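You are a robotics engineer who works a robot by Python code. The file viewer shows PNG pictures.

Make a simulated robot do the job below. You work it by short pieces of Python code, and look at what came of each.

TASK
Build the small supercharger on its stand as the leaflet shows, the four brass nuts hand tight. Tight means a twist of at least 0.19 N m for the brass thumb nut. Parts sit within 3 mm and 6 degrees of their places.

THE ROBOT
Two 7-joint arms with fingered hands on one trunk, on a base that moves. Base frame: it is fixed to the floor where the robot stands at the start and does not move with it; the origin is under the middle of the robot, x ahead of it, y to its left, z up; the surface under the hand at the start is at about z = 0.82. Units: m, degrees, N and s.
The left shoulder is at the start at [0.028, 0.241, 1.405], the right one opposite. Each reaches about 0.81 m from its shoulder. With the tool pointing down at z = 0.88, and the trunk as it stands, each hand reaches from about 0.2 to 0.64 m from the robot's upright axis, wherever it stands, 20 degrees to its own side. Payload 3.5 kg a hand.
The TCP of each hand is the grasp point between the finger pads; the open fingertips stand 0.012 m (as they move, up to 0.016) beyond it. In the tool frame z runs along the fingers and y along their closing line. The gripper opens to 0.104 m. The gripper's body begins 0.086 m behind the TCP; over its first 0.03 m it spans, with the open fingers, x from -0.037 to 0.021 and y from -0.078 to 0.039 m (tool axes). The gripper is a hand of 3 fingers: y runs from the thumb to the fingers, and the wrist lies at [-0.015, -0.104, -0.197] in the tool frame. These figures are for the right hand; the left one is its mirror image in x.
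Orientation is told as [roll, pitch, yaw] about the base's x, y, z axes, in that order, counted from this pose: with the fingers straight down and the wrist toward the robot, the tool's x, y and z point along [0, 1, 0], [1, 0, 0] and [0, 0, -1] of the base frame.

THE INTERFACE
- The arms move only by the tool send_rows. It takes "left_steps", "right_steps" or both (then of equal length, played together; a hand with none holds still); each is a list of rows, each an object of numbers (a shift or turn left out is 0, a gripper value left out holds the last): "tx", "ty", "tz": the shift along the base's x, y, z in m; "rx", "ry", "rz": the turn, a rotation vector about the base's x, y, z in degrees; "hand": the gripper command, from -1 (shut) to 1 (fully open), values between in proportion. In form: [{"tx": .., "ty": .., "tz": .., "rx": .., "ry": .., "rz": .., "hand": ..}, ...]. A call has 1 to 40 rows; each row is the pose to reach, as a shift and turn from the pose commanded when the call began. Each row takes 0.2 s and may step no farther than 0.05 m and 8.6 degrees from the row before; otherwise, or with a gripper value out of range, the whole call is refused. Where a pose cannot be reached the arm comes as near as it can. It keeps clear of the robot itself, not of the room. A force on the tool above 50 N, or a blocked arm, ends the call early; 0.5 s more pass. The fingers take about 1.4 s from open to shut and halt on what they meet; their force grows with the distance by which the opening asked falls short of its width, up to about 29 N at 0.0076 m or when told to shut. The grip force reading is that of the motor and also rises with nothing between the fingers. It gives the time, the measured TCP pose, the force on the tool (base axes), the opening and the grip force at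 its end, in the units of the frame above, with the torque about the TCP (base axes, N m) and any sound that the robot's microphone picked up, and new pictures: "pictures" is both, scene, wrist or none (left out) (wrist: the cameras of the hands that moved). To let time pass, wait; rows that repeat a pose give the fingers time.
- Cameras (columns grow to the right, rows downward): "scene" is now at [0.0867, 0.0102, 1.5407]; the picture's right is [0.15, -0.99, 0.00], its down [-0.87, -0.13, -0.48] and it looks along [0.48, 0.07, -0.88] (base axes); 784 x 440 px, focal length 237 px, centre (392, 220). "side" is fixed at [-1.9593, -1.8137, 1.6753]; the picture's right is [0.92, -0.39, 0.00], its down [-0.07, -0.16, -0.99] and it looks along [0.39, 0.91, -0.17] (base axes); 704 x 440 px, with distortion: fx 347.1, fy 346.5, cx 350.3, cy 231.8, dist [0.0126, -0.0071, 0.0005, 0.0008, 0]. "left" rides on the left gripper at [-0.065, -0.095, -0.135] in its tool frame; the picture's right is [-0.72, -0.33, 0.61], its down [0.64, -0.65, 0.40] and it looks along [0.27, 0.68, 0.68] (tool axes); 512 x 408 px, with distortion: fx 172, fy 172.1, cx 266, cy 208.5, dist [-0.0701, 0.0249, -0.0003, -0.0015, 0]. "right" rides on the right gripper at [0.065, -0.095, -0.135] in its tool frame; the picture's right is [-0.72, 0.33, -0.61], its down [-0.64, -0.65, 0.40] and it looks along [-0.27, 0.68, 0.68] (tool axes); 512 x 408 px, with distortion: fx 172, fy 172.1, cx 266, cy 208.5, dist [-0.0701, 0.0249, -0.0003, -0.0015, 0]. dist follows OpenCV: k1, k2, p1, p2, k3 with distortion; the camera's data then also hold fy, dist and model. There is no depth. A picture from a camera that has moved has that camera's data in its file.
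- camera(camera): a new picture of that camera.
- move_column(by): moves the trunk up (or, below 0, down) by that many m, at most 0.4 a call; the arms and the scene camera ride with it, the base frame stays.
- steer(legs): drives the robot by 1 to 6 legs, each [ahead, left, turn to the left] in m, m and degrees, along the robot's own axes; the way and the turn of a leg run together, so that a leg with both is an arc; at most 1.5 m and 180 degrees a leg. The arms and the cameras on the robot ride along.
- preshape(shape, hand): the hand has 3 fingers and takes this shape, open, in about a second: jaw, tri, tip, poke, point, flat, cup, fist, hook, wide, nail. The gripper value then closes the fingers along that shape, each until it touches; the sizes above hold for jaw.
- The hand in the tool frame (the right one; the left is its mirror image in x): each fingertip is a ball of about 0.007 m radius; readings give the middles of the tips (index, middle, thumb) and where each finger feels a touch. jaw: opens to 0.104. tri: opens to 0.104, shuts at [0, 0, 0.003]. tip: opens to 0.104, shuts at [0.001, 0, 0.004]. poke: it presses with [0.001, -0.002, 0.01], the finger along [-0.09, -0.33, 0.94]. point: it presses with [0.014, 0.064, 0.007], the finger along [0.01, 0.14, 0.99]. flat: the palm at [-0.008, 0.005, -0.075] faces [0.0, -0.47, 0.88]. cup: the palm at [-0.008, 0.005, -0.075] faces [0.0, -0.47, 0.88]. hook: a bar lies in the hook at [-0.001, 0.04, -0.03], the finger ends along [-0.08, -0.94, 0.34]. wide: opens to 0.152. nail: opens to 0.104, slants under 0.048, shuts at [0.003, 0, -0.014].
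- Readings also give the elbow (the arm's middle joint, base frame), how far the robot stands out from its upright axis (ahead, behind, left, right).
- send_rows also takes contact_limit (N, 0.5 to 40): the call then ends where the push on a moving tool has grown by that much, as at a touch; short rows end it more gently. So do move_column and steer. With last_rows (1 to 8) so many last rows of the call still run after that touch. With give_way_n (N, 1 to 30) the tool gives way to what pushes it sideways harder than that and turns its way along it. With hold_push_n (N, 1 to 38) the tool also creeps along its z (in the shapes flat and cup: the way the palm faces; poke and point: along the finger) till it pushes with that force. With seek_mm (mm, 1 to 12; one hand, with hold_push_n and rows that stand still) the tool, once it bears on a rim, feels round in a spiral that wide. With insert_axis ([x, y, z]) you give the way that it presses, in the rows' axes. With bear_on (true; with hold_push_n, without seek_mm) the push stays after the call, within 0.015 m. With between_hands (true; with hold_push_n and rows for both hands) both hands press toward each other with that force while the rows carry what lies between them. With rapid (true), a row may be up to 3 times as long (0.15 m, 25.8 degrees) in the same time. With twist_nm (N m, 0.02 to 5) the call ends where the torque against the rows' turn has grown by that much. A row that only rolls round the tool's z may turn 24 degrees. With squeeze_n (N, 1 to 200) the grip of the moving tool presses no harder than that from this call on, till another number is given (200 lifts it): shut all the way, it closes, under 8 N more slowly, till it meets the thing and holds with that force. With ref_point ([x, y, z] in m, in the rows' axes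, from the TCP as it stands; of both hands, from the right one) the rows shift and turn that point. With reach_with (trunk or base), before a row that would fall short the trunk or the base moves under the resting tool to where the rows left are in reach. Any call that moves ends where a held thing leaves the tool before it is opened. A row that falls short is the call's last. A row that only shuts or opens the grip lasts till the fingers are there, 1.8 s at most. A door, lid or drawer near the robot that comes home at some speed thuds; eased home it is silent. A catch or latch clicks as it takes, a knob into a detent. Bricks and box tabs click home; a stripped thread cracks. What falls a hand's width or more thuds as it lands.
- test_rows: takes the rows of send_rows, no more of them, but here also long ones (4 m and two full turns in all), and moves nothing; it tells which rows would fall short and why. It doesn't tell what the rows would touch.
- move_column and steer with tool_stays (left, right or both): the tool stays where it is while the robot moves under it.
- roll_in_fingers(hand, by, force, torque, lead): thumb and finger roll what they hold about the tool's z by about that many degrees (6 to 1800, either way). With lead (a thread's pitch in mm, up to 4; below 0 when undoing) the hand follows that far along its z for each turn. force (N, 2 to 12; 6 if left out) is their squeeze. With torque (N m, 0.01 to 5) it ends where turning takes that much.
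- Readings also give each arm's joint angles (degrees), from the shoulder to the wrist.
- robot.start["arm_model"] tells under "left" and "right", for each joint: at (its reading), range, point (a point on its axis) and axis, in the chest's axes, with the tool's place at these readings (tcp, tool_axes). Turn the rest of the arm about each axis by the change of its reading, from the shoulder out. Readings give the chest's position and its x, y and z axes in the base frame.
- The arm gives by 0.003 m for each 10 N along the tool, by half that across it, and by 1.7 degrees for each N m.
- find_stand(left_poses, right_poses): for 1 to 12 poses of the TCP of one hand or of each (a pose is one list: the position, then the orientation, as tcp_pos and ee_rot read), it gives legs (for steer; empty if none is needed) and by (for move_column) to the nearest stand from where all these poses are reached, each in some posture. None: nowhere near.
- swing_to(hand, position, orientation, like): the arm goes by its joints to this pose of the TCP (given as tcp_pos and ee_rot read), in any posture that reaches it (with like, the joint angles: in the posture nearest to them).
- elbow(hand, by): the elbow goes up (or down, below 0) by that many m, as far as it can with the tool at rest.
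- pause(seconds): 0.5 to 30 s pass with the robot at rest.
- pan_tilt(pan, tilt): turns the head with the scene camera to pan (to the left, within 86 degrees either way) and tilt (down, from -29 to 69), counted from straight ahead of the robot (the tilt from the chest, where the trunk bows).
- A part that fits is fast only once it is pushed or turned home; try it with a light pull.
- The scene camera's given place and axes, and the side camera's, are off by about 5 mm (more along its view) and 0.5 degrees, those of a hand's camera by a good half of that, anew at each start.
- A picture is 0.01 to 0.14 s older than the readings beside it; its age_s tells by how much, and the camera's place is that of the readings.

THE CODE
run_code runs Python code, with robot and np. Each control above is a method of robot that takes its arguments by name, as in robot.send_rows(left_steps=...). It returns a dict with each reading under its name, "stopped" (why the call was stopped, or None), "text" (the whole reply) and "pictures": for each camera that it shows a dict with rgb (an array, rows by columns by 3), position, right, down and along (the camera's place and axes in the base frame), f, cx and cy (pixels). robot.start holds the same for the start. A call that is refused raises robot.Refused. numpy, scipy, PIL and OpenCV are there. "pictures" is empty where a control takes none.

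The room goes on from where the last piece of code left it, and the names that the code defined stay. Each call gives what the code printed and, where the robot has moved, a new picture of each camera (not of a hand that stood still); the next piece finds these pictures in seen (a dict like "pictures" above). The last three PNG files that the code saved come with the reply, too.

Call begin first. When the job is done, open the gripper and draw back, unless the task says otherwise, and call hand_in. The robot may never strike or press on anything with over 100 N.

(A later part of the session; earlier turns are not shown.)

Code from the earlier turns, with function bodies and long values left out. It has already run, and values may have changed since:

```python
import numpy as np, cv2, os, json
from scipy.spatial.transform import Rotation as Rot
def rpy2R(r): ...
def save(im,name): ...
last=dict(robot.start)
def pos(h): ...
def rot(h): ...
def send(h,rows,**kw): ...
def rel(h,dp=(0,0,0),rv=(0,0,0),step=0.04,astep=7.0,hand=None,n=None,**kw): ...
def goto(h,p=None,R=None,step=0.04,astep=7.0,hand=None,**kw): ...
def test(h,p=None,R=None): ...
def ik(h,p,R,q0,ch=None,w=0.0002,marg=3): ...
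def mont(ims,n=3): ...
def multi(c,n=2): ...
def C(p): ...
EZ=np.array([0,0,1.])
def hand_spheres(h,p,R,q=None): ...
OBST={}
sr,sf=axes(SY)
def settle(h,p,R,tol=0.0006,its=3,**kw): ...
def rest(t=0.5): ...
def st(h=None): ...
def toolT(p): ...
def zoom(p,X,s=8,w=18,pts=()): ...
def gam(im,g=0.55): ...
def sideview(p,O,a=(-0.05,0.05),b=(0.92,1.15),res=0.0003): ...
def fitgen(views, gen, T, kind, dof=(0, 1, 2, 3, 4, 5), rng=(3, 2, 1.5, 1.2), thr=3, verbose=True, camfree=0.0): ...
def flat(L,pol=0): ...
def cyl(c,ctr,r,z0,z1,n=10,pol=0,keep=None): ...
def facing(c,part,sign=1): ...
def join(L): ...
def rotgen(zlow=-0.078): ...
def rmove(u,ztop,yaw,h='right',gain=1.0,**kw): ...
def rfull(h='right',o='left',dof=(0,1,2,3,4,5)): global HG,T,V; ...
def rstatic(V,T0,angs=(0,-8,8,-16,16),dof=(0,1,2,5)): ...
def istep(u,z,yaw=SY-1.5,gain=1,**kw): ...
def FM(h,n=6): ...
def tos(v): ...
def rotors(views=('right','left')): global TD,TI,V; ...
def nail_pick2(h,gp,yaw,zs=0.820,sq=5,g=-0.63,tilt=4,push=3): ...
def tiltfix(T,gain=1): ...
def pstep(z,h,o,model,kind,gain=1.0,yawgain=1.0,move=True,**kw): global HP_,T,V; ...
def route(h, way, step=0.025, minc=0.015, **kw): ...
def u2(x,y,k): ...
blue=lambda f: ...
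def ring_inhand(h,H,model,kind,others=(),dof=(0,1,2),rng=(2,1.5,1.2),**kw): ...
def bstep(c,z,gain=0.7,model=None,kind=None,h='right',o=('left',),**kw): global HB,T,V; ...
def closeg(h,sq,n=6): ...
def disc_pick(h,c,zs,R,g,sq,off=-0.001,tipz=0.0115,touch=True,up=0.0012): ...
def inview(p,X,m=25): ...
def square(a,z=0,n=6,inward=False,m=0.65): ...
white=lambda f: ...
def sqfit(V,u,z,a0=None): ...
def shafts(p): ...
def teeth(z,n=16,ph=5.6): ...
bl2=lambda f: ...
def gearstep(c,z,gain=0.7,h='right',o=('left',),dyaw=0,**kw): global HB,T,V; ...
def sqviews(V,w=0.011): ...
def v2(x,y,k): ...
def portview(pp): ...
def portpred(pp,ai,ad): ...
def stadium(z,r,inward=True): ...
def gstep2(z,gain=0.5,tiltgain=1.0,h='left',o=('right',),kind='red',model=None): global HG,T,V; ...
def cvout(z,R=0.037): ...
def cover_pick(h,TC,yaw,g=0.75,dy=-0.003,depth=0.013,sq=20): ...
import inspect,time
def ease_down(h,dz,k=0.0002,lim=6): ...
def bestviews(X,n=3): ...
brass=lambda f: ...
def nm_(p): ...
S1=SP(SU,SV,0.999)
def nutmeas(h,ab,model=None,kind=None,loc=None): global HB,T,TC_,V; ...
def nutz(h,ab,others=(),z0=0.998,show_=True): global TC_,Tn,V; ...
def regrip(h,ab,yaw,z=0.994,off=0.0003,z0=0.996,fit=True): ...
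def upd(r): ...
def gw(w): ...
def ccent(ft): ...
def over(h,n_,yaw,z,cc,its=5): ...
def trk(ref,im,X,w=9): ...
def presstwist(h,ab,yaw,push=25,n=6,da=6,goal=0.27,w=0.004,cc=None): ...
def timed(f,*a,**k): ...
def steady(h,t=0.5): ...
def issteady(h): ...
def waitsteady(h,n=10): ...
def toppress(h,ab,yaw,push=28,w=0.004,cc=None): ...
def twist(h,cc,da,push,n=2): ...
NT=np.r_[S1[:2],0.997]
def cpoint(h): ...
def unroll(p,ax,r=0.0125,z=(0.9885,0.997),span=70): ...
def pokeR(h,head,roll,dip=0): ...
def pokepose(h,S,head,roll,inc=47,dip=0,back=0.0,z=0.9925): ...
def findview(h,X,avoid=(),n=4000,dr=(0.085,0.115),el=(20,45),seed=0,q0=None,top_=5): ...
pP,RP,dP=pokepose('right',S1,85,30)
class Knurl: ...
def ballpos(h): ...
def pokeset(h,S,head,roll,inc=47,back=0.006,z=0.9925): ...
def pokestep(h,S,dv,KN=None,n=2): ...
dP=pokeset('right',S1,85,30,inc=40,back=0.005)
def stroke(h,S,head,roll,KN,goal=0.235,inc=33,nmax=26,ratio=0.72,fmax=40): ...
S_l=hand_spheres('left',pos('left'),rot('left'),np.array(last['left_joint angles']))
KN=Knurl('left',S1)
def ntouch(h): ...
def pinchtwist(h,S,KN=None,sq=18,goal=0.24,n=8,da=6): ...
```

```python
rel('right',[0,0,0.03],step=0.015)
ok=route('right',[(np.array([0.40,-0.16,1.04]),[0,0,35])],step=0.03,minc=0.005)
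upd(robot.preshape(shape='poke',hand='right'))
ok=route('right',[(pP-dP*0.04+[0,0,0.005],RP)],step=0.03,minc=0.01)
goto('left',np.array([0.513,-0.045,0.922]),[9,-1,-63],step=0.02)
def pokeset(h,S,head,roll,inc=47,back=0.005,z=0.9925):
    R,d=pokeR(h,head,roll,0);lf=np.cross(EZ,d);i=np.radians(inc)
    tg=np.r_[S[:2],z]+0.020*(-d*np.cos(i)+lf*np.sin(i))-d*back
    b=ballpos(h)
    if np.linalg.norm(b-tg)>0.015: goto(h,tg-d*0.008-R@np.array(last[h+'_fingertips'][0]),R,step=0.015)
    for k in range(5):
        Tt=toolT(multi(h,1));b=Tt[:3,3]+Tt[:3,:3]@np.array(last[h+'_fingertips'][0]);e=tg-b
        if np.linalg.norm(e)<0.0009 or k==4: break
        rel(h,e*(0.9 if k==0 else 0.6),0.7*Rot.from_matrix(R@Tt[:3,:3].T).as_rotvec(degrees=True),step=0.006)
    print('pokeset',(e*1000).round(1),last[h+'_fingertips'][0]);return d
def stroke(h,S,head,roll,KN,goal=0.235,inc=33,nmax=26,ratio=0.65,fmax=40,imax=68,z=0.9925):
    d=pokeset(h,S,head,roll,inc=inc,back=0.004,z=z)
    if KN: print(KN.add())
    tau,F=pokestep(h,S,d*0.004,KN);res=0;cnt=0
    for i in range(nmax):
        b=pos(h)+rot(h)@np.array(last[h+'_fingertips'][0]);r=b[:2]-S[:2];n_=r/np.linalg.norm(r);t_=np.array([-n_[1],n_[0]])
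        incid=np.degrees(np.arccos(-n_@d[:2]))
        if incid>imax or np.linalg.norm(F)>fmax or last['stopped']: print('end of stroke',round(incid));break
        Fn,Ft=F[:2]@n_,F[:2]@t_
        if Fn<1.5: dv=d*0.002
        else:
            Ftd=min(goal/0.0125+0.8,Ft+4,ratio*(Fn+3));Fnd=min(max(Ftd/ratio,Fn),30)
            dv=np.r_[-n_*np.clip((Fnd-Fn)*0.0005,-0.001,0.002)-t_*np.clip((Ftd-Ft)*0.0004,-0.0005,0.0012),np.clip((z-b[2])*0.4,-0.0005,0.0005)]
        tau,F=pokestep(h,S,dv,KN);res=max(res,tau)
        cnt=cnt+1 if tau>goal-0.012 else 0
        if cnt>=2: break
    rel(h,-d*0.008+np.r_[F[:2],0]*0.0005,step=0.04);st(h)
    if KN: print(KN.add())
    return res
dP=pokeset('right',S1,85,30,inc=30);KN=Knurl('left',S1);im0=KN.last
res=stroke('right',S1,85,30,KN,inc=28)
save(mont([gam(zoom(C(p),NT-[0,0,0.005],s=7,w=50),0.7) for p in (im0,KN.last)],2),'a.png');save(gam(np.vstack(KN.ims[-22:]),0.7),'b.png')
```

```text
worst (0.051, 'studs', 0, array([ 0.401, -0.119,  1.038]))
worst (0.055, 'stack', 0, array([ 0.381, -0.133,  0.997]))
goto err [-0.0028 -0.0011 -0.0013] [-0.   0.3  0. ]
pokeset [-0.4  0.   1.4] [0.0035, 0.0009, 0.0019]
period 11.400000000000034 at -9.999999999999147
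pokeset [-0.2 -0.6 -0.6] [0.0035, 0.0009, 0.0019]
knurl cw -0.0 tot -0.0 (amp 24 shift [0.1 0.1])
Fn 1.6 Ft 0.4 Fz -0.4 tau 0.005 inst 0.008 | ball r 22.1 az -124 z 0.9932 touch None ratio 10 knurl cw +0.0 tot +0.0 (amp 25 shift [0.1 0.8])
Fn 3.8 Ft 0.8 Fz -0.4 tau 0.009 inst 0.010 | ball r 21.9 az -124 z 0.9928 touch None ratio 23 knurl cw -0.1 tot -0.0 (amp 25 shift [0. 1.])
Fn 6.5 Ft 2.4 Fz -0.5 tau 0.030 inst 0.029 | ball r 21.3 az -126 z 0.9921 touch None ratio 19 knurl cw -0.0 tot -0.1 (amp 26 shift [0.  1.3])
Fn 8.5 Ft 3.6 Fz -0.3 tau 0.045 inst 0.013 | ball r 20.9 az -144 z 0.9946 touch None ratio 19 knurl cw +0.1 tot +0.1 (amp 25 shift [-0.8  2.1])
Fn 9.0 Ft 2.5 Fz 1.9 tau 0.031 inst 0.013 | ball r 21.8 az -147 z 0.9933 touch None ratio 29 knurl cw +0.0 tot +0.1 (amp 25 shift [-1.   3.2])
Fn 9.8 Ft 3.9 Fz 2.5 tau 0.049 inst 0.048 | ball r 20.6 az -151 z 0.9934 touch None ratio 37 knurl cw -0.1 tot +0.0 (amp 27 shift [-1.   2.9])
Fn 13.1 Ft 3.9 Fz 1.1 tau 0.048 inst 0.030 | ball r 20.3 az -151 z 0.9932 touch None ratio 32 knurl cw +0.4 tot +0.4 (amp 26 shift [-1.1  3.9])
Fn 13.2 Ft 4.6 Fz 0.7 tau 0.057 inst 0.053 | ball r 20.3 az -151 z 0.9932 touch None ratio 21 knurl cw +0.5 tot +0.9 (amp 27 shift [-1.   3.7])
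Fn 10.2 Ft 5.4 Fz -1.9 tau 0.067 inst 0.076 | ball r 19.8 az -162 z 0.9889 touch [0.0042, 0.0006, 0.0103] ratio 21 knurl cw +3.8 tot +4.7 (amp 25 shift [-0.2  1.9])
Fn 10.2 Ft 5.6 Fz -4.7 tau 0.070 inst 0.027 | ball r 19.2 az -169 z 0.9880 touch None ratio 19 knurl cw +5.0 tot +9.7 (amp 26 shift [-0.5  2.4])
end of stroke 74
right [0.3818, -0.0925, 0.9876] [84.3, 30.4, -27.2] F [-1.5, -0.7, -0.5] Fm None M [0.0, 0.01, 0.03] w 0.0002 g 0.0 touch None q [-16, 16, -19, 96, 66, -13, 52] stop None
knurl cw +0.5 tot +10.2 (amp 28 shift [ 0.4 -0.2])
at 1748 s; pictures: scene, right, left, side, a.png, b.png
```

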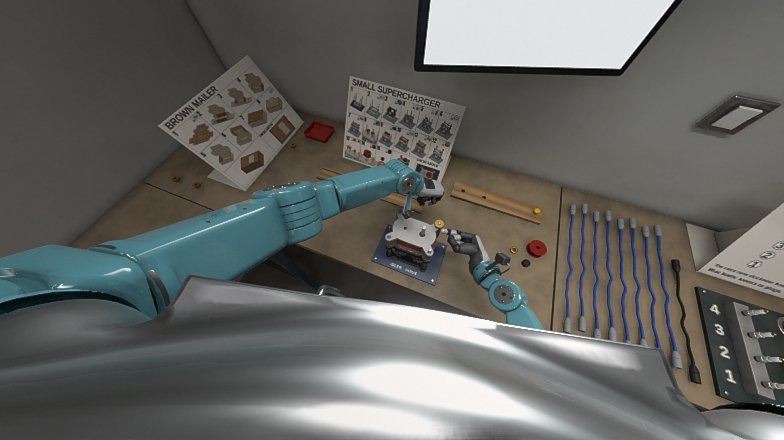

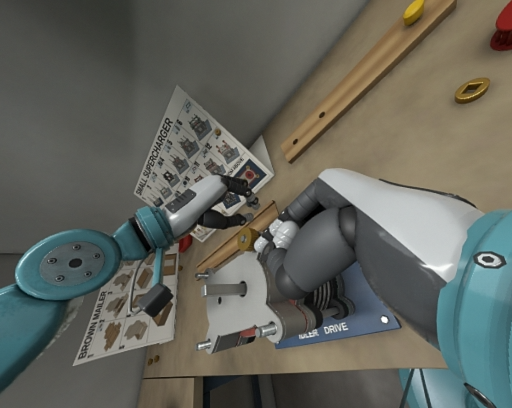

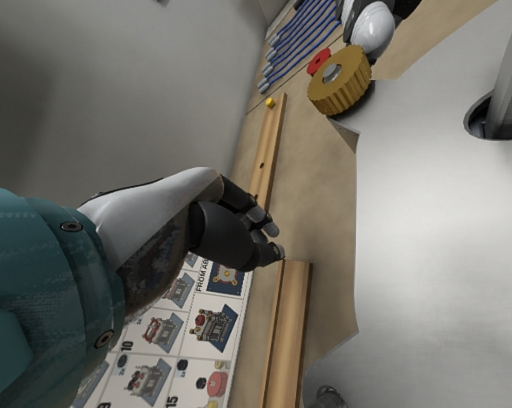

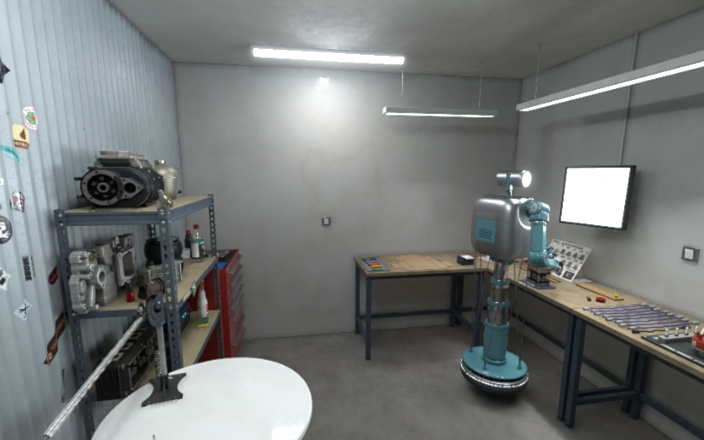

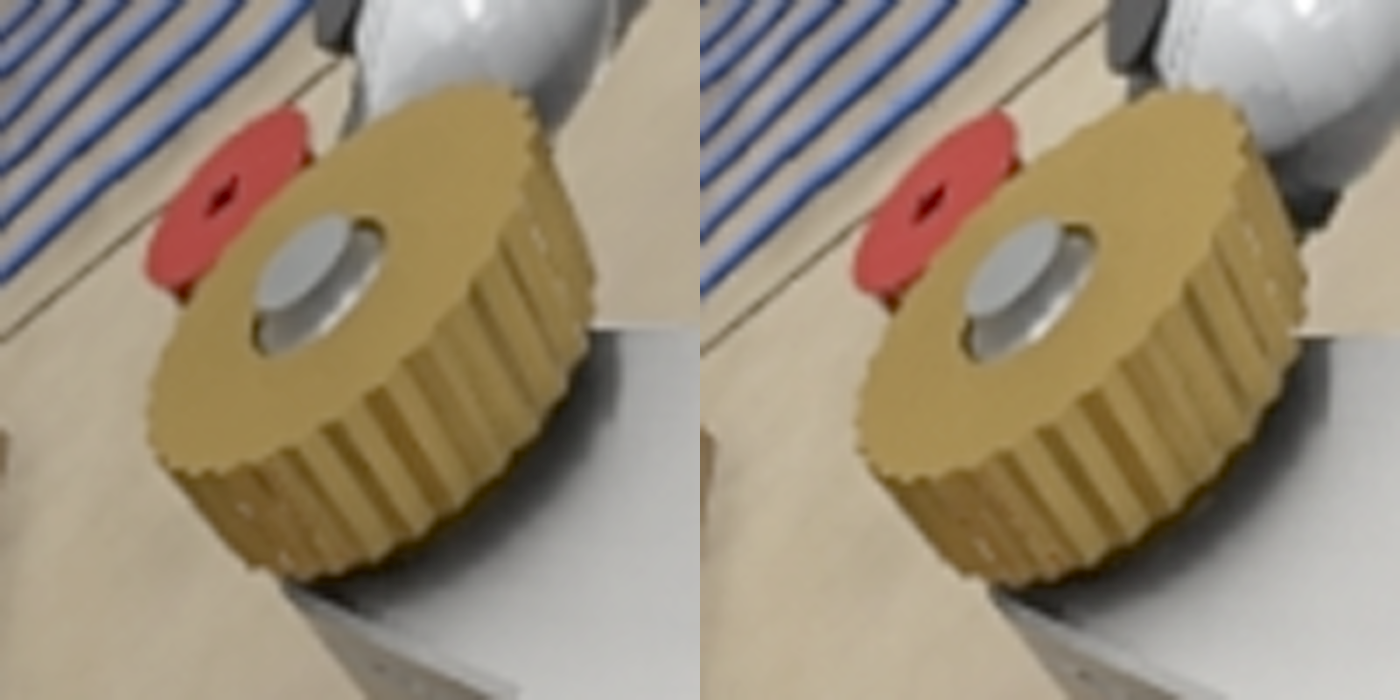

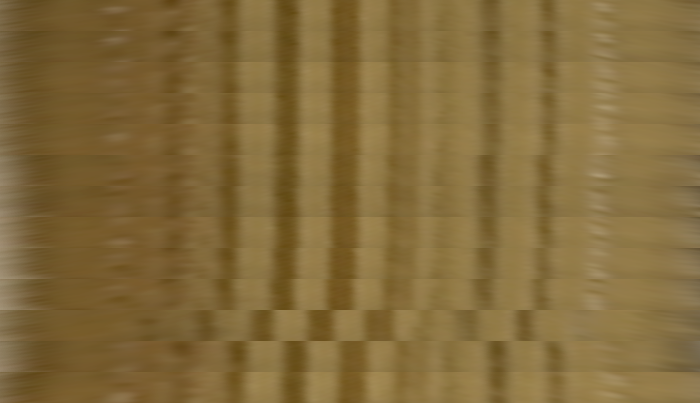

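```python
rel('right',-dP*0.05,step=0.03)
def levelR(h,head):
    a=np.radians(head);z=np.array([np.cos(a),np.sin(a),0]);x=EZ*(1 if h=='right' else -1);return np.c_[x,np.cross(z,x),z]
Rt=levelR('right',76.65);print(Rt.round(2))
tipT=np.array([0,-0.037,0.003]);ballT=np.r_[S1[:2],0.9925]-Rt[:,1]*0.025
pT=ballT-Rt@tipT
print(ik('right',pT,Rt,np.array([9,31,-63,69,46,46,82.])))
ok=route('right',[(pT-Rt[:,2]*0.09+[0,0,0.01],Rt)],step=0.03,minc=0.01)
upd(robot.preshape(shape='jaw',hand='right'));send('right',[{'hand':gw(0.06)}]*3);st('right');print(last['right_fingertips'])
S_l=hand_spheres('left',pos('left'),rot('left'),np.array(last['left_joint angles']))
print(min(np.linalg.norm(a-b)-r1-r2 for a,r1 in S_l for b,r2 in hand_spheres('right',pT,Rt)+[(pT+Rt@[0,0.04,0],0.018),(pT+Rt@[0,0.055,-0.04],0.022)]))
```

```text
[[ 0.    0.97  0.23]
 [ 0.   -0.23  0.97]
 [ 1.    0.    0.  ]]
(array([ 17.0091,  31.4507, -67.6224,  66.9295,  41.7555,  40.7276,  85.6817]), np.float64(7.852933440245173e-08))
worst (0.072, 'stack', 1, array([ 0.383, -0.154,  0.994]))
right [0.3893, -0.1716, 1.0013] [90.0, -0.2, -13.4] F [0.2, -0.3, 0.0] Fm [0.12, 0.11, -0.09] M [-0.01, -0.01, -0.03] w 0.0613 g 0.1 touch None q [-8, 9, 7, 70, 122, -55, -33] stop None
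[[0.0058, 0.0378, 0.0043], [-0.011, 0.0387, 0.0039], [0.0002, -0.0393, 0.0039]]
0.024296598940003553
at 1753 s; pictures: scene, right, side
```

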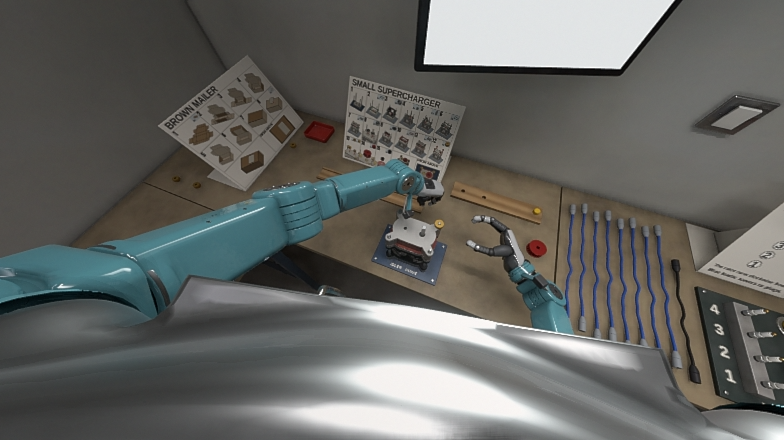

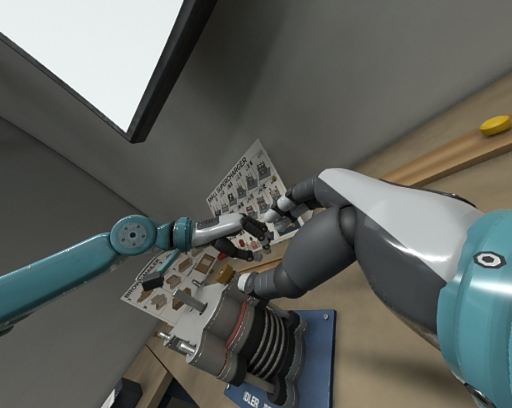

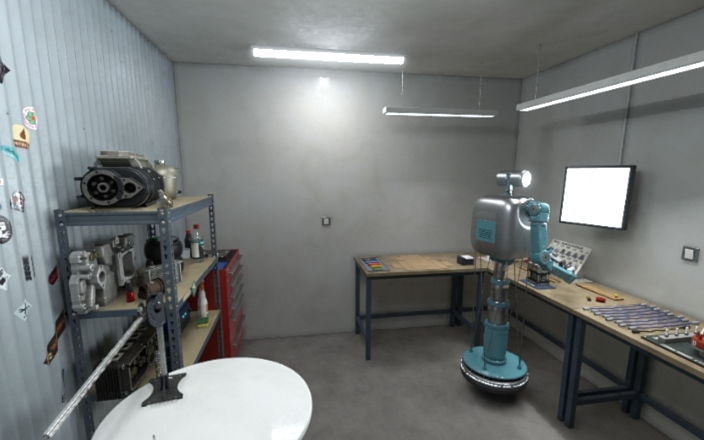

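```python
def fpos(h,k):
    Tt=toolT(multi(h,1));return Tt[:3,3]+Tt[:3,:3]@np.array(last[h+'_fingertips'][k])
def fset(h,k,tg,R,its=5):
    for i in range(its):
        Tt=toolT(multi(h,1));b=Tt[:3,3]+Tt[:3,:3]@np.array(last[h+'_fingertips'][k]);e=tg-b
        if np.linalg.norm(e)<0.0009 or i==its-1: break
        rel(h,e*(0.9 if i==0 else 0.6),0.7*Rot.from_matrix(R@Tt[:3,:3].T).as_rotvec(degrees=True),step=0.008,contact_limit=5)
        if last['stopped']: break
    print('fset',(e*1000).round(1),last[h+'_fingertips'][k])
def fstep(h,k,S,dv,KN=None,n=2):
    t0=time.time();s0=last['time'];row=dict(zip(('tx','ty','tz'),map(float,dv)))
    send(h,[row]*(n+1))
    F=np.array(last[h+'_mean force']);Fi=np.array(last[h+'_wrist_force']);b=pos(h)+rot(h)@np.array(last[h+'_fingertips'][k]);r=b[:2]-S[:2];n_=r/np.linalg.norm(r)
    t_=np.array([-n_[1],n_[0]]);tau=0.0125*F[:2]@t_;tc=(last.get(h+'_touch') or [None]*3)
    print('Fn %.1f Ft %.1f Fz %.1f tau %.3f inst %.3f | ball r %.1f az %.0f z %.4f'%(F[:2]@n_,F[:2]@t_,F[2],tau,0.0125*Fi[:2]@t_,np.linalg.norm(r)*1000,np.degrees(np.arctan2(r[1],r[0])),b[2]),last[h+'_fingertips'][k],'touch',tc[k],'ratio %.0f'%((time.time()-t0)/(last['time']-s0)),KN.add() if KN else '')
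    return tau,F,b,n_,t_,tc[k] is not None
ballT=np.r_[S1[:2],0.993]-Rt[:,1]*0.024-Rt[:,2]*0.002
print(test('right',ballT-Rt@np.array(last['right_fingertips'][2]),Rt)[:300])
goto('right',ballT-Rt@np.array(last['right_fingertips'][2])-Rt[:,2]*0.025+[0,0,0.001],Rt,step=0.015)
fset('right',2,ballT-Rt[:,2]*0.02,Rt);fset('right',2,ballT,Rt);st('right')
KN=Knurl('left',S1);im0=KN.last;pr=multi('right',2)
save(mont([gam(zoom(C(KN.last),NT-[0,0,0.005],s=5,w=70),0.7),gam(zoom(C(pr),NT-[0,0,0.005],s=12,w=29),0.7)],2),'a.png')
```

```text
every row is in reach
right fingertips at the last pose, as now bent (base frame): [[0.453, -0.092, 0.999], [0.453, -0.092, 0.982], [0.378, -0.075, 0.993]]
fset [ 0.1 -0.5  0.7] [-0.0009, -0.0377, 0.0028]
fset [-1.   0.6  1.2] [-0.0009, -0.0377, 0.0028]
right [0.4148, -0.0868, 0.9931] [90.0, -0.2, -13.4] F [0.0, 0.5, 0.2] Fm None M [0.03, -0.03, 0.02] w 0.0613 g 0.1 touch None q [-3, 0, 3, 67, 117, -49, -37] stop None
period 11.350000000000033 at -7.599999999999113
at 1760 s; pictures: scene, right, side, a.png
```

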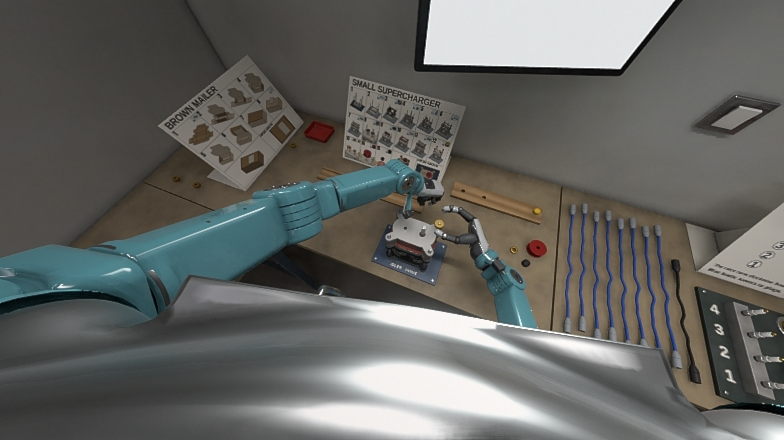

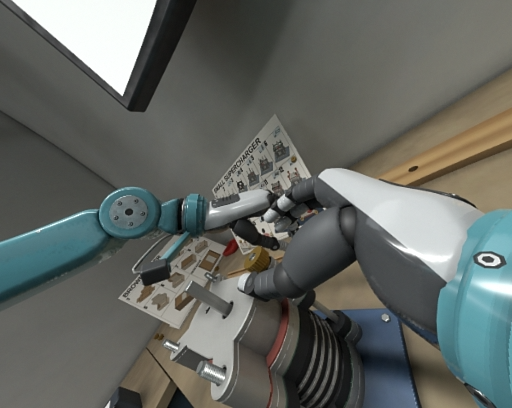

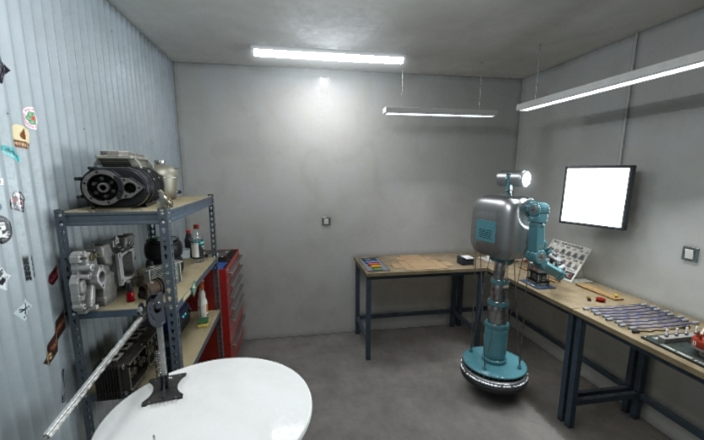

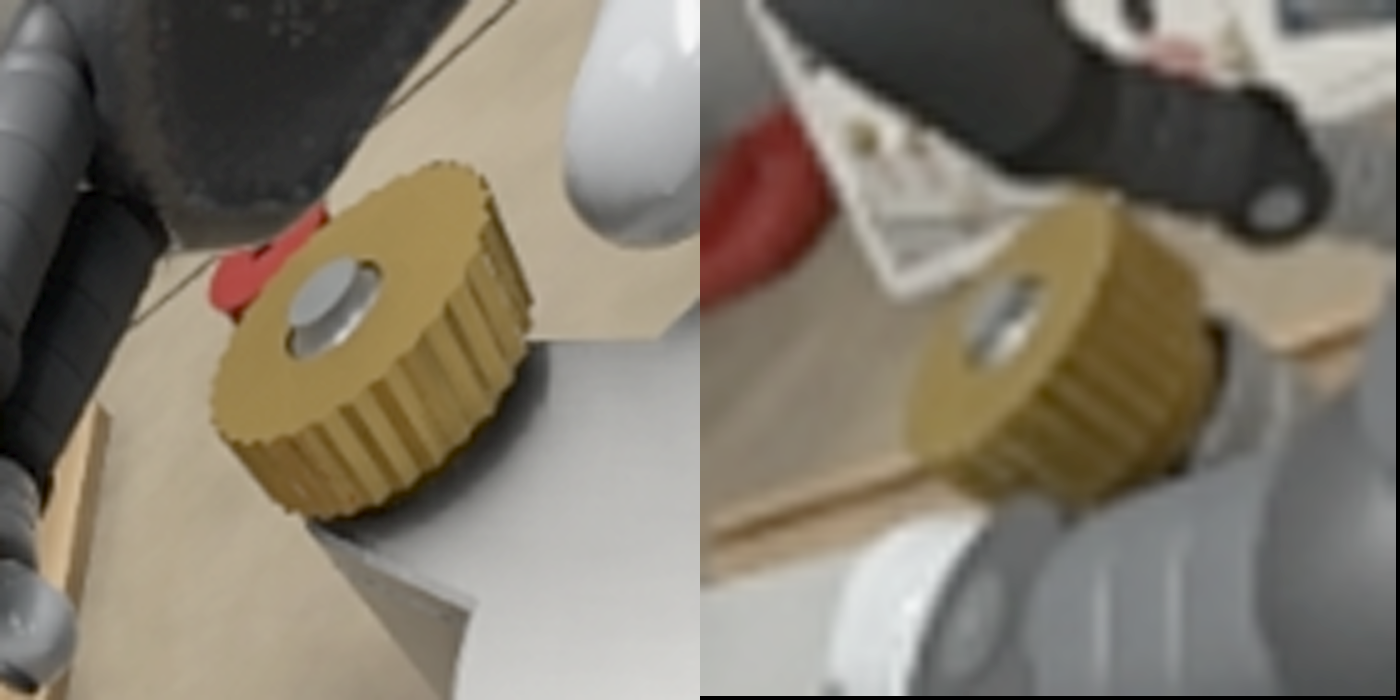

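```python
tau,F,b,n_,t_,tc=fstep('right',2,S1,Rt[:,1]*0.004,KN)
for i in range(14):
    dv=Rt[:,1]*0.0013+Rt[:,2]*0.0006+EZ*np.clip((0.993-b[2])*0.4,-0.0006,0.0006)
    tau,F,b,n_,t_,tc=fstep('right',2,S1,dv,KN)
    if tau>(0.22 if tc else 0.125) or np.linalg.norm(F)>28 or last['stopped']: break
    if abs(n_@Rt[:2,2])>0.6 or abs(b[2]-0.993)>0.005: break
pr=multi('right',1)
save(mont([gam(zoom(C(KN.last),NT-[0,0,0.005],s=5,w=70),0.7),gam(zoom(C(pr),NT-[0,0,0.005],s=12,w=29),0.7)],2),'a.png')
rel('right',-Rt[:,1]*(0.004+0.0006*np.linalg.norm(F)),step=0.04);st('right');print(KN.add())
save(gam(np.vstack(KN.ims[-22:]),0.7),'b.png')
```

```text
Fn 0.1 Ft 0.1 Fz -0.4 tau 0.001 inst 0.003 | ball r 21.6 az 175 z 0.9941 [0.0007, -0.039, 0.0029] touch None ratio 7 knurl cw -0.1 tot -0.1 (amp 27 shift [-0.2  0.5])
Fn 0.6 Ft 0.7 Fz 0.3 tau 0.009 inst -0.001 | ball r 20.6 az 177 z 0.9935 [0.0007, -0.039, 0.0029] touch None ratio 20 knurl cw +0.0 tot -0.1 (amp 26 shift [-0.2  0.4])
Fn 0.7 Ft 1.0 Fz 0.1 tau 0.013 inst 0.021 | ball r 19.0 az 169 z 0.9920 [0.0007, -0.0394, 0.0033] touch None ratio 24 knurl cw +0.1 tot +0.0 (amp 25 shift [-0.3  0.7])
Fn 1.5 Ft 0.8 Fz 0.3 tau 0.010 inst 0.012 | ball r 19.1 az 170 z 0.9931 [0.0007, -0.0394, 0.0033] touch None ratio 20 knurl cw +0.0 tot +0.1 (amp 25 shift [-0.3  0.7])
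Fn 1.5 Ft -1.2 Fz 0.1 tau -0.015 inst -0.010 | ball r 18.1 az 162 z 0.9920 [0.0002, -0.0407, 0.003] touch None ratio 26 knurl cw -0.1 tot -0.1 (amp 24 shift [-0.3  0.1])
Fn 1.4 Ft -1.8 Fz 0.1 tau -0.023 inst -0.027 | ball r 17.6 az 157 z 0.9949 [0.0002, -0.0407, 0.003] touch None ratio 28 knurl cw -0.1 tot -0.1 (amp 24 shift [-0.3  0.2])
Fn 2.3 Ft -2.4 Fz -0.1 tau -0.030 inst -0.037 | ball r 17.7 az 157 z 0.9925 [-0.0005, -0.0423, 0.003] touch None ratio 23 knurl cw +0.1 tot -0.1 (amp 21 shift [-0.3  0.2])
Fn 3.2 Ft -1.8 Fz -0.6 tau -0.023 inst -0.054 | ball r 17.6 az 148 z 0.9940 [-0.0005, -0.0423, 0.003] touch None ratio 22 knurl cw -0.2 tot -0.2 (amp 21 shift [-0.4  0.1])
Fn 4.2 Ft -2.8 Fz 0.0 tau -0.035 inst -0.031 | ball r 16.7 az 148 z 0.9936 [0.0005, -0.0428, 0.0032] touch None ratio 26 knurl cw -0.1 tot -0.3 (amp 21 shift [-0.6  0.3])
Fn 4.7 Ft -2.8 Fz 0.3 tau -0.034 inst -0.050 | ball r 16.3 az 143 z 0.9919 [0.0005, -0.0428, 0.0032] touch [0.0002, -0.0406, -0.0037] ratio 29 knurl cw -0.1 tot -0.4 (amp 19 shift [-0.6  0.3])
Fn 6.3 Ft -3.3 Fz -0.2 tau -0.041 inst -0.047 | ball r 17.7 az 145 z 0.9917 [-0.0006, -0.0441, 0.0032] touch [0.0001, -0.0414, -0.0058] ratio 28 knurl cw +2.5 tot +2.1 (amp 15 shift [-0.7  0.4])
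Fn 6.1 Ft 3.3 Fz -0.2 tau 0.041 inst 0.044 | ball r 15.5 az 162 z 0.9926 [-0.0012, -0.045, 0.0021] touch [0.0001, -0.042, -0.0005] ratio 11 knurl cw -1.2 tot +0.9 (amp 25 shift [-1.2  2.4])
Fn 7.6 Ft 3.5 Fz 0.2 tau 0.043 inst 0.061 | ball r 15.6 az 166 z 0.9936 [0.0007, -0.0464, 0.0019] touch [0.0006, -0.0425, 0.0004] ratio 22 knurl cw +0.0 tot +0.9 (amp 24 shift [-1.4  2.6])
Fn 8.2 Ft 7.2 Fz 0.2 tau 0.090 inst 0.160 | ball r 15.9 az 161 z 0.9930 [0.0008, -0.0476, 0.0025] touch [-0.0003, -0.0434, -0.0016] ratio 26 knurl cw +0.2 tot +1.1 (amp 24 shift [-1.5  3.3])
Fn 9.1 Ft 8.4 Fz 0.0 tau 0.105 inst 0.091 | ball r 15.6 az 161 z 0.9929 [0.0008, -0.0476, 0.0025] touch [0.0, -0.0439, -0.0008] ratio 25 knurl cw +0.4 tot +1.5 (amp 24 shift [-1.6  3.6])
right [0.4252, -0.0807, 0.9939] [89.9, -0.2, -13.3] F [-0.9, 0.5, 0.0] Fm None M [0.0, -0.01, 0.02] w 0.0622 g 0.0 touch None q [-1, 0, 1, 65, 118, -48, -38] stop None
knurl cw +0.1 tot +1.6 (amp 18 shift [-0.3  0.6])
at 1772 s; pictures: scene, right, side, a.png, b.png
```

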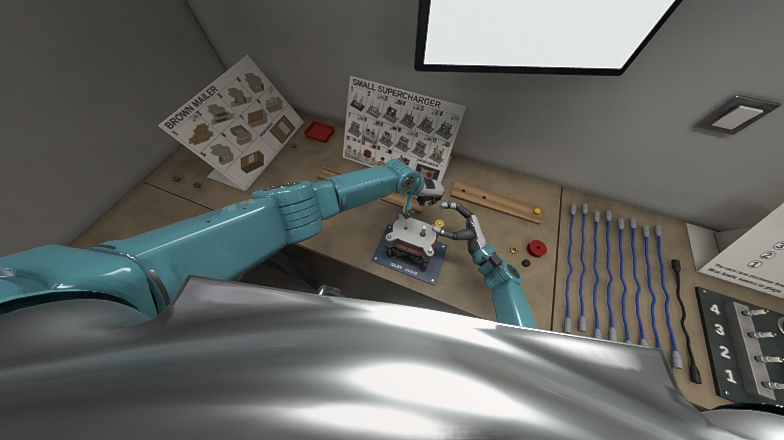

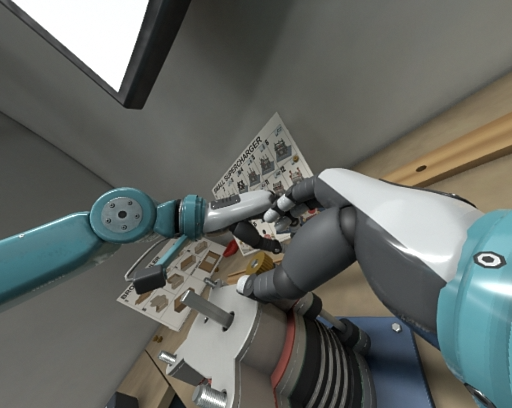

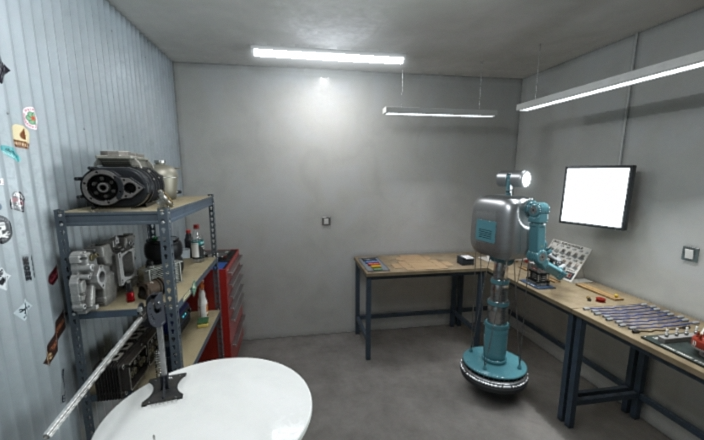

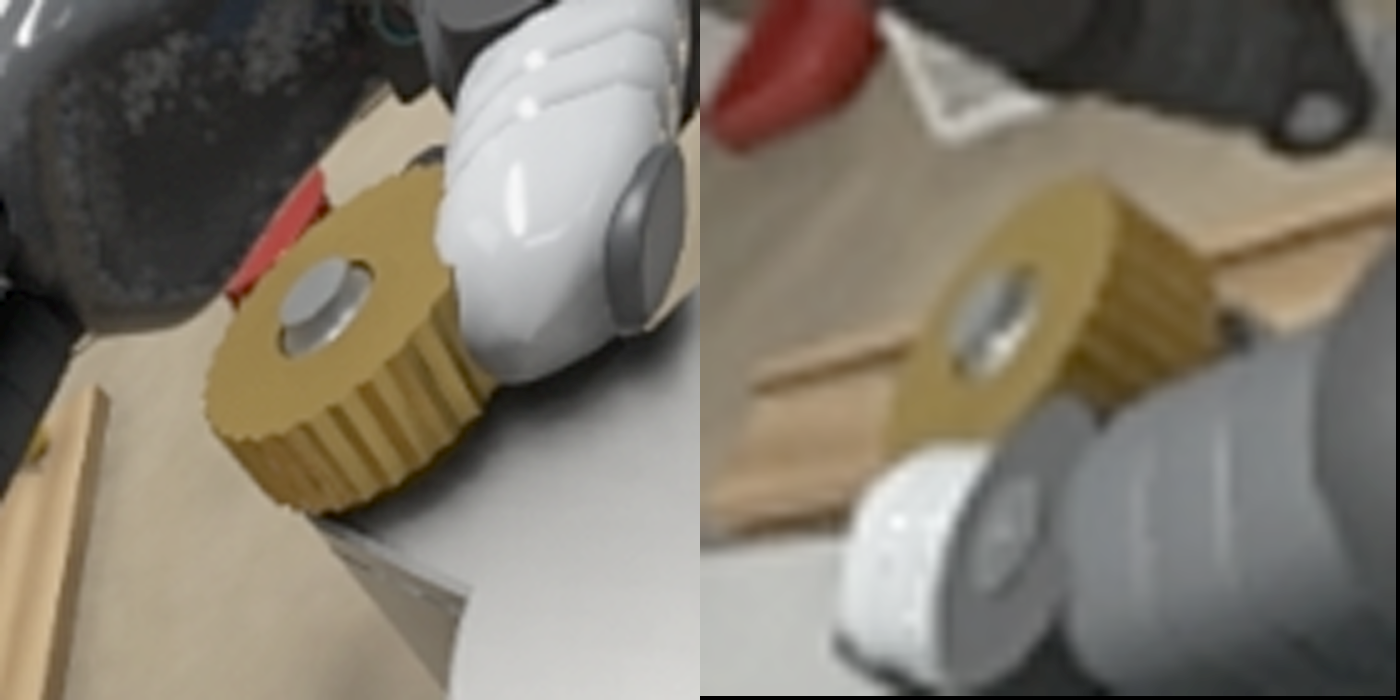

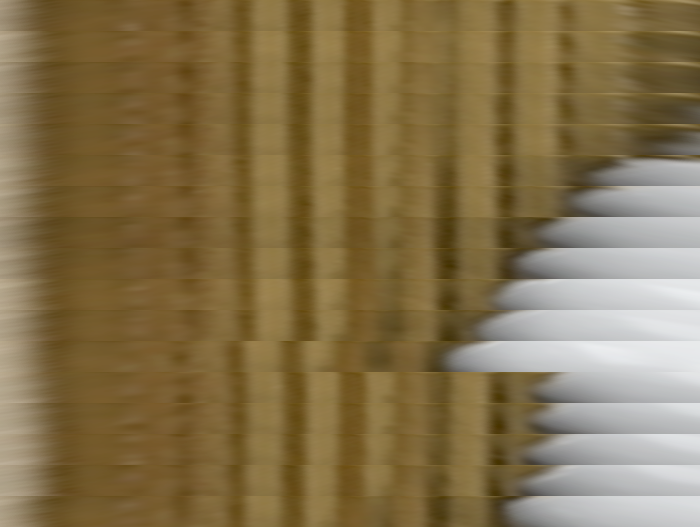

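```python
rel('right',-Rt[:,2]*0.07,step=0.025);send('right',[{'hand':gw(0.02)}]*3)
def edgeR(h,psi,pitch=40,tilt=20):
    sx=1 if h=='right' else -1
    R=rpy2R([0,0,psi]);x0,y0=R[:,0].copy(),R[:,1].copy()
    R=Rot.from_rotvec(x0*np.radians(-pitch)).as_matrix()@R
    R=Rot.from_rotvec(y0*np.radians(-tilt*sx)).as_matrix()@R
    return R,x0*sx,y0
def edgepose(h,S,psi,s=-0.015,gap=0.015,pitch=40,tilt=20,z=0.9928):
    sx=1 if h=='right' else -1
    R,xi,y0=edgeR(h,psi,pitch,tilt);cp=np.array([0.0175*sx,0.0107+0.725*s,-0.086+0.69*s])
    return np.r_[S[:2],z]-xi*(0.0125+gap)-R@cp,R,xi,y0
for psi in (25,35,45):
    p,R,xi,y0=edgepose('right',S1,psi,gap=0);q,e=ik('right',p,R,np.array([-10,20,-30,90,40,-30,20.]))
    S_=hand_spheres('right',p,R,q);P=np.array(OBST['stack'])
    print(psi,(R@[0,0.725,0.69]).round(2),R[:,0].round(2),q.round(),round(e,4),[round(np.linalg.norm(P-c,axis=1).min()-r,3) for c,r in S_[:11]])
    print('  left gap',min(np.linalg.norm(a-b)-r1-r2 for a,r1 in S_l for b,r2 in S_).round(3))
```

```text
25 [ 0.91  0.4  -0.06] [-0.4   0.85 -0.34] [ -0.   6. -22.  74.   6.   7. -21.] 0.0 [np.float64(0.051), np.float64(0.037), np.float64(0.034), np.float64(0.015), np.float64(0.003), np.float64(0.011), np.float64(0.013), np.float64(0.042), np.float64(0.055), np.float64(0.012), np.float64(0.027)]
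  left gap 0.005
35 [ 0.83  0.56 -0.06] [-0.54  0.77 -0.34] [  8.  16. -36.  71.  10.  10. -13.] 0.0 [np.float64(0.052), np.float64(0.036), np.float64(0.034), np.float64(0.015), np.float64(0.003), np.float64(0.011), np.float64(0.013), np.float64(0.045), np.float64(0.069), np.float64(0.027), np.float64(0.042)]
  left gap 0.0
45 [ 0.72  0.69 -0.06] [-0.66  0.66 -0.34] [ 17.  22. -51.  67.  10.  15.  -2.] 0.0 [np.float64(0.052), np.float64(0.036), np.float64(0.034), np.float64(0.015), np.float64(0.003), np.float64(0.011), np.float64(0.013), np.float64(0.045), np.float64(0.083), np.float64(0.042), np.float64(0.055)]
  left gap -0.001
at 1775 s; pictures: scene, right, side
```

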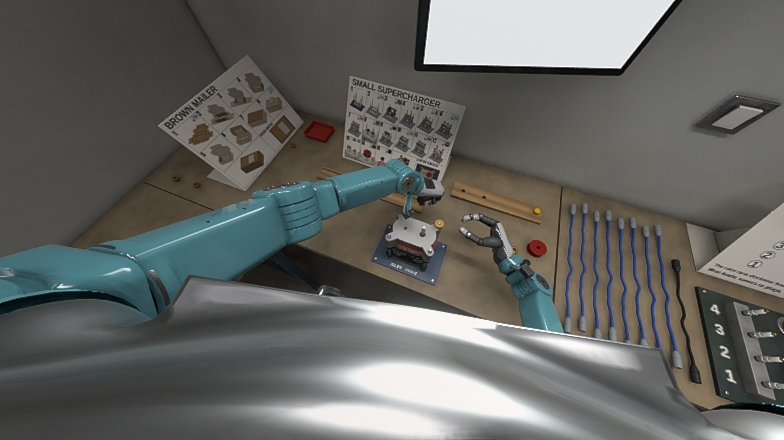

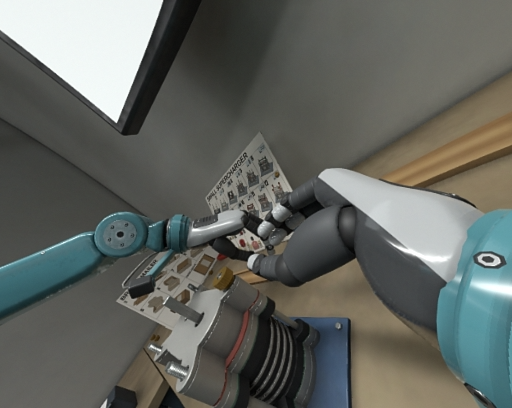

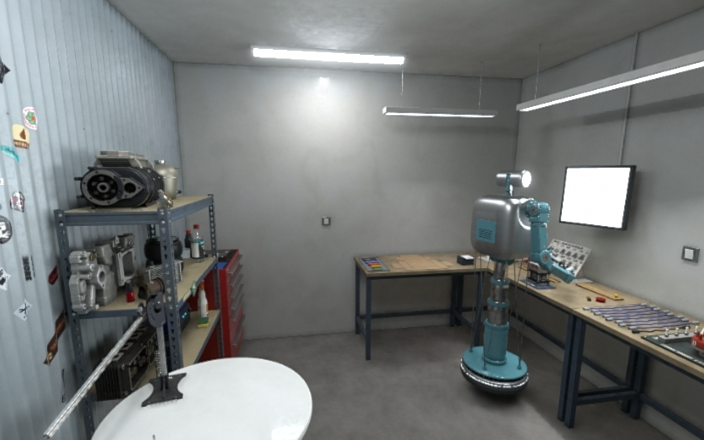

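```python
pE,RE,xi,y0=edgepose('right',S1,28,gap=0);qE,e=ik('right',pE,RE,np.array([0,10,-25,73,8,8,-18.]))
vs=findview('left',np.r_[S1[:2],0.993],avoid=hand_spheres('right',pE,RE,qE),n=25000,dr=(0.085,0.13),el=(22,50),top_=8)
```

```text
0.103 [ 0.533 -0.018  0.947] [ 11. -11. -48.] [ 37.   6. -59.  60.  20. -30.   3.] [413.  65.] 0.03 cam uv [-0.023  0.009  1.047]
0.11 [ 0.551 -0.1    1.018] [ 36. -11. -86.] [ 51.   4. -78.  58.  47. -18. -38.] [429.  72.] 0.048 cam uv [-0.02   0.035  1.07 ]
0.105 [ 0.528 -0.031  0.957] [ 10. -11. -49.] [ 39.   6. -61.  61.  25. -32.   2.] [409. 112.] 0.031 cam uv [-0.016  0.009  1.06 ]
0.108 [ 0.523 -0.102  1.051] [ 42. -25. -86.] [ 35.   8. -61.  74.  33. -13. -39.] [435. 151.] 0.031 cam uv [-0.012  0.     1.064]
0.109 [0.516 0.007 0.927] [  4.   3. -39.] [ 44.   5. -67.  54.  33. -42.  10.] [445.  58.] 0.027 cam uv [-0.023  0.021  1.062]
0.1 [0.494 0.004 1.014] [ 44.  -2. -35.] [ 46.   2. -86.  76. -12. -79.  37.] [361. 126.] 0.035 cam uv [ 0.052 -0.028  1.063]
0.105 [ 0.543 -0.045  1.031] [ 44. -22. -70.] [ 20.  -1. -38.  76.   3. -20. -35.] [404.  68.] 0.027 cam uv [-0.02  -0.005  1.045]
0.117 [ 0.551 -0.047  0.975] [ 25. -10. -72.] [ 47.   6. -71.  56.  42. -23. -26.] [379.  48.] 0.036 cam uv [-0.041  0.023  1.052]
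at 1775 s; pictures: none, as the robot has not moved
```

```python
o=vs[2];ok=route('left',[(pos('left')+[0,0.005,0.03],rot('left')),(o[2],o[3])],step=0.02,minc=0.012)
p1,RE,xi,y0=edgepose('right',S1,28,gap=0.06);p2=edgepose('right',S1,28,gap=0.012)[0]
ok=route('right',[(pos('right')+[0.01,-0.04,0.0],rot('right')),(p1,RE)],step=0.025,minc=0.015);st('right')
if ok:
    goto('right',p2-xi*0.012,RE,step=0.015);e=settle('right',p2,RE,tol=0.001,its=3);st('right')
KN=Knurl('left',S1);pr=multi('right',2)
save(mont([gam(zoom(C(KN.last),NT-[0,0,0.005],s=5,w=70),0.7),gam(zoom(C(pr),NT-[0,0,0.005],s=5,w=70),0.7)],2),'a.png')
```

```text
worst (0.031, 'drive', 9, array([ 0.528, -0.031,  0.957]))
worst (0.055, 'stack', 4, array([ 0.51, -0.15,  0.93]))
right [0.508, -0.1489, 0.9301] [-25.3, -37.3, 43.6] F [0.1, -0.8, 0.2] Fm None M [-0.04, 0.0, 0.01] w 0.022 g 0.0 touch None q [3, -2, 1, 68, 102, -24, -131] stop None
right [0.4877, -0.1078, 0.929] [-25.5, -37.1, 44.2] F [0.8, 0.4, -0.5] Fm None M [-0.06, 0.0, -0.01] w 0.022 g 0.1 touch None q [0, -2, -7, 72, 110, -16, -137] stop None
period 11.500000000000036 at -5.199999999999079
at 1784 s; pictures: scene, right, left, side, a.png
```

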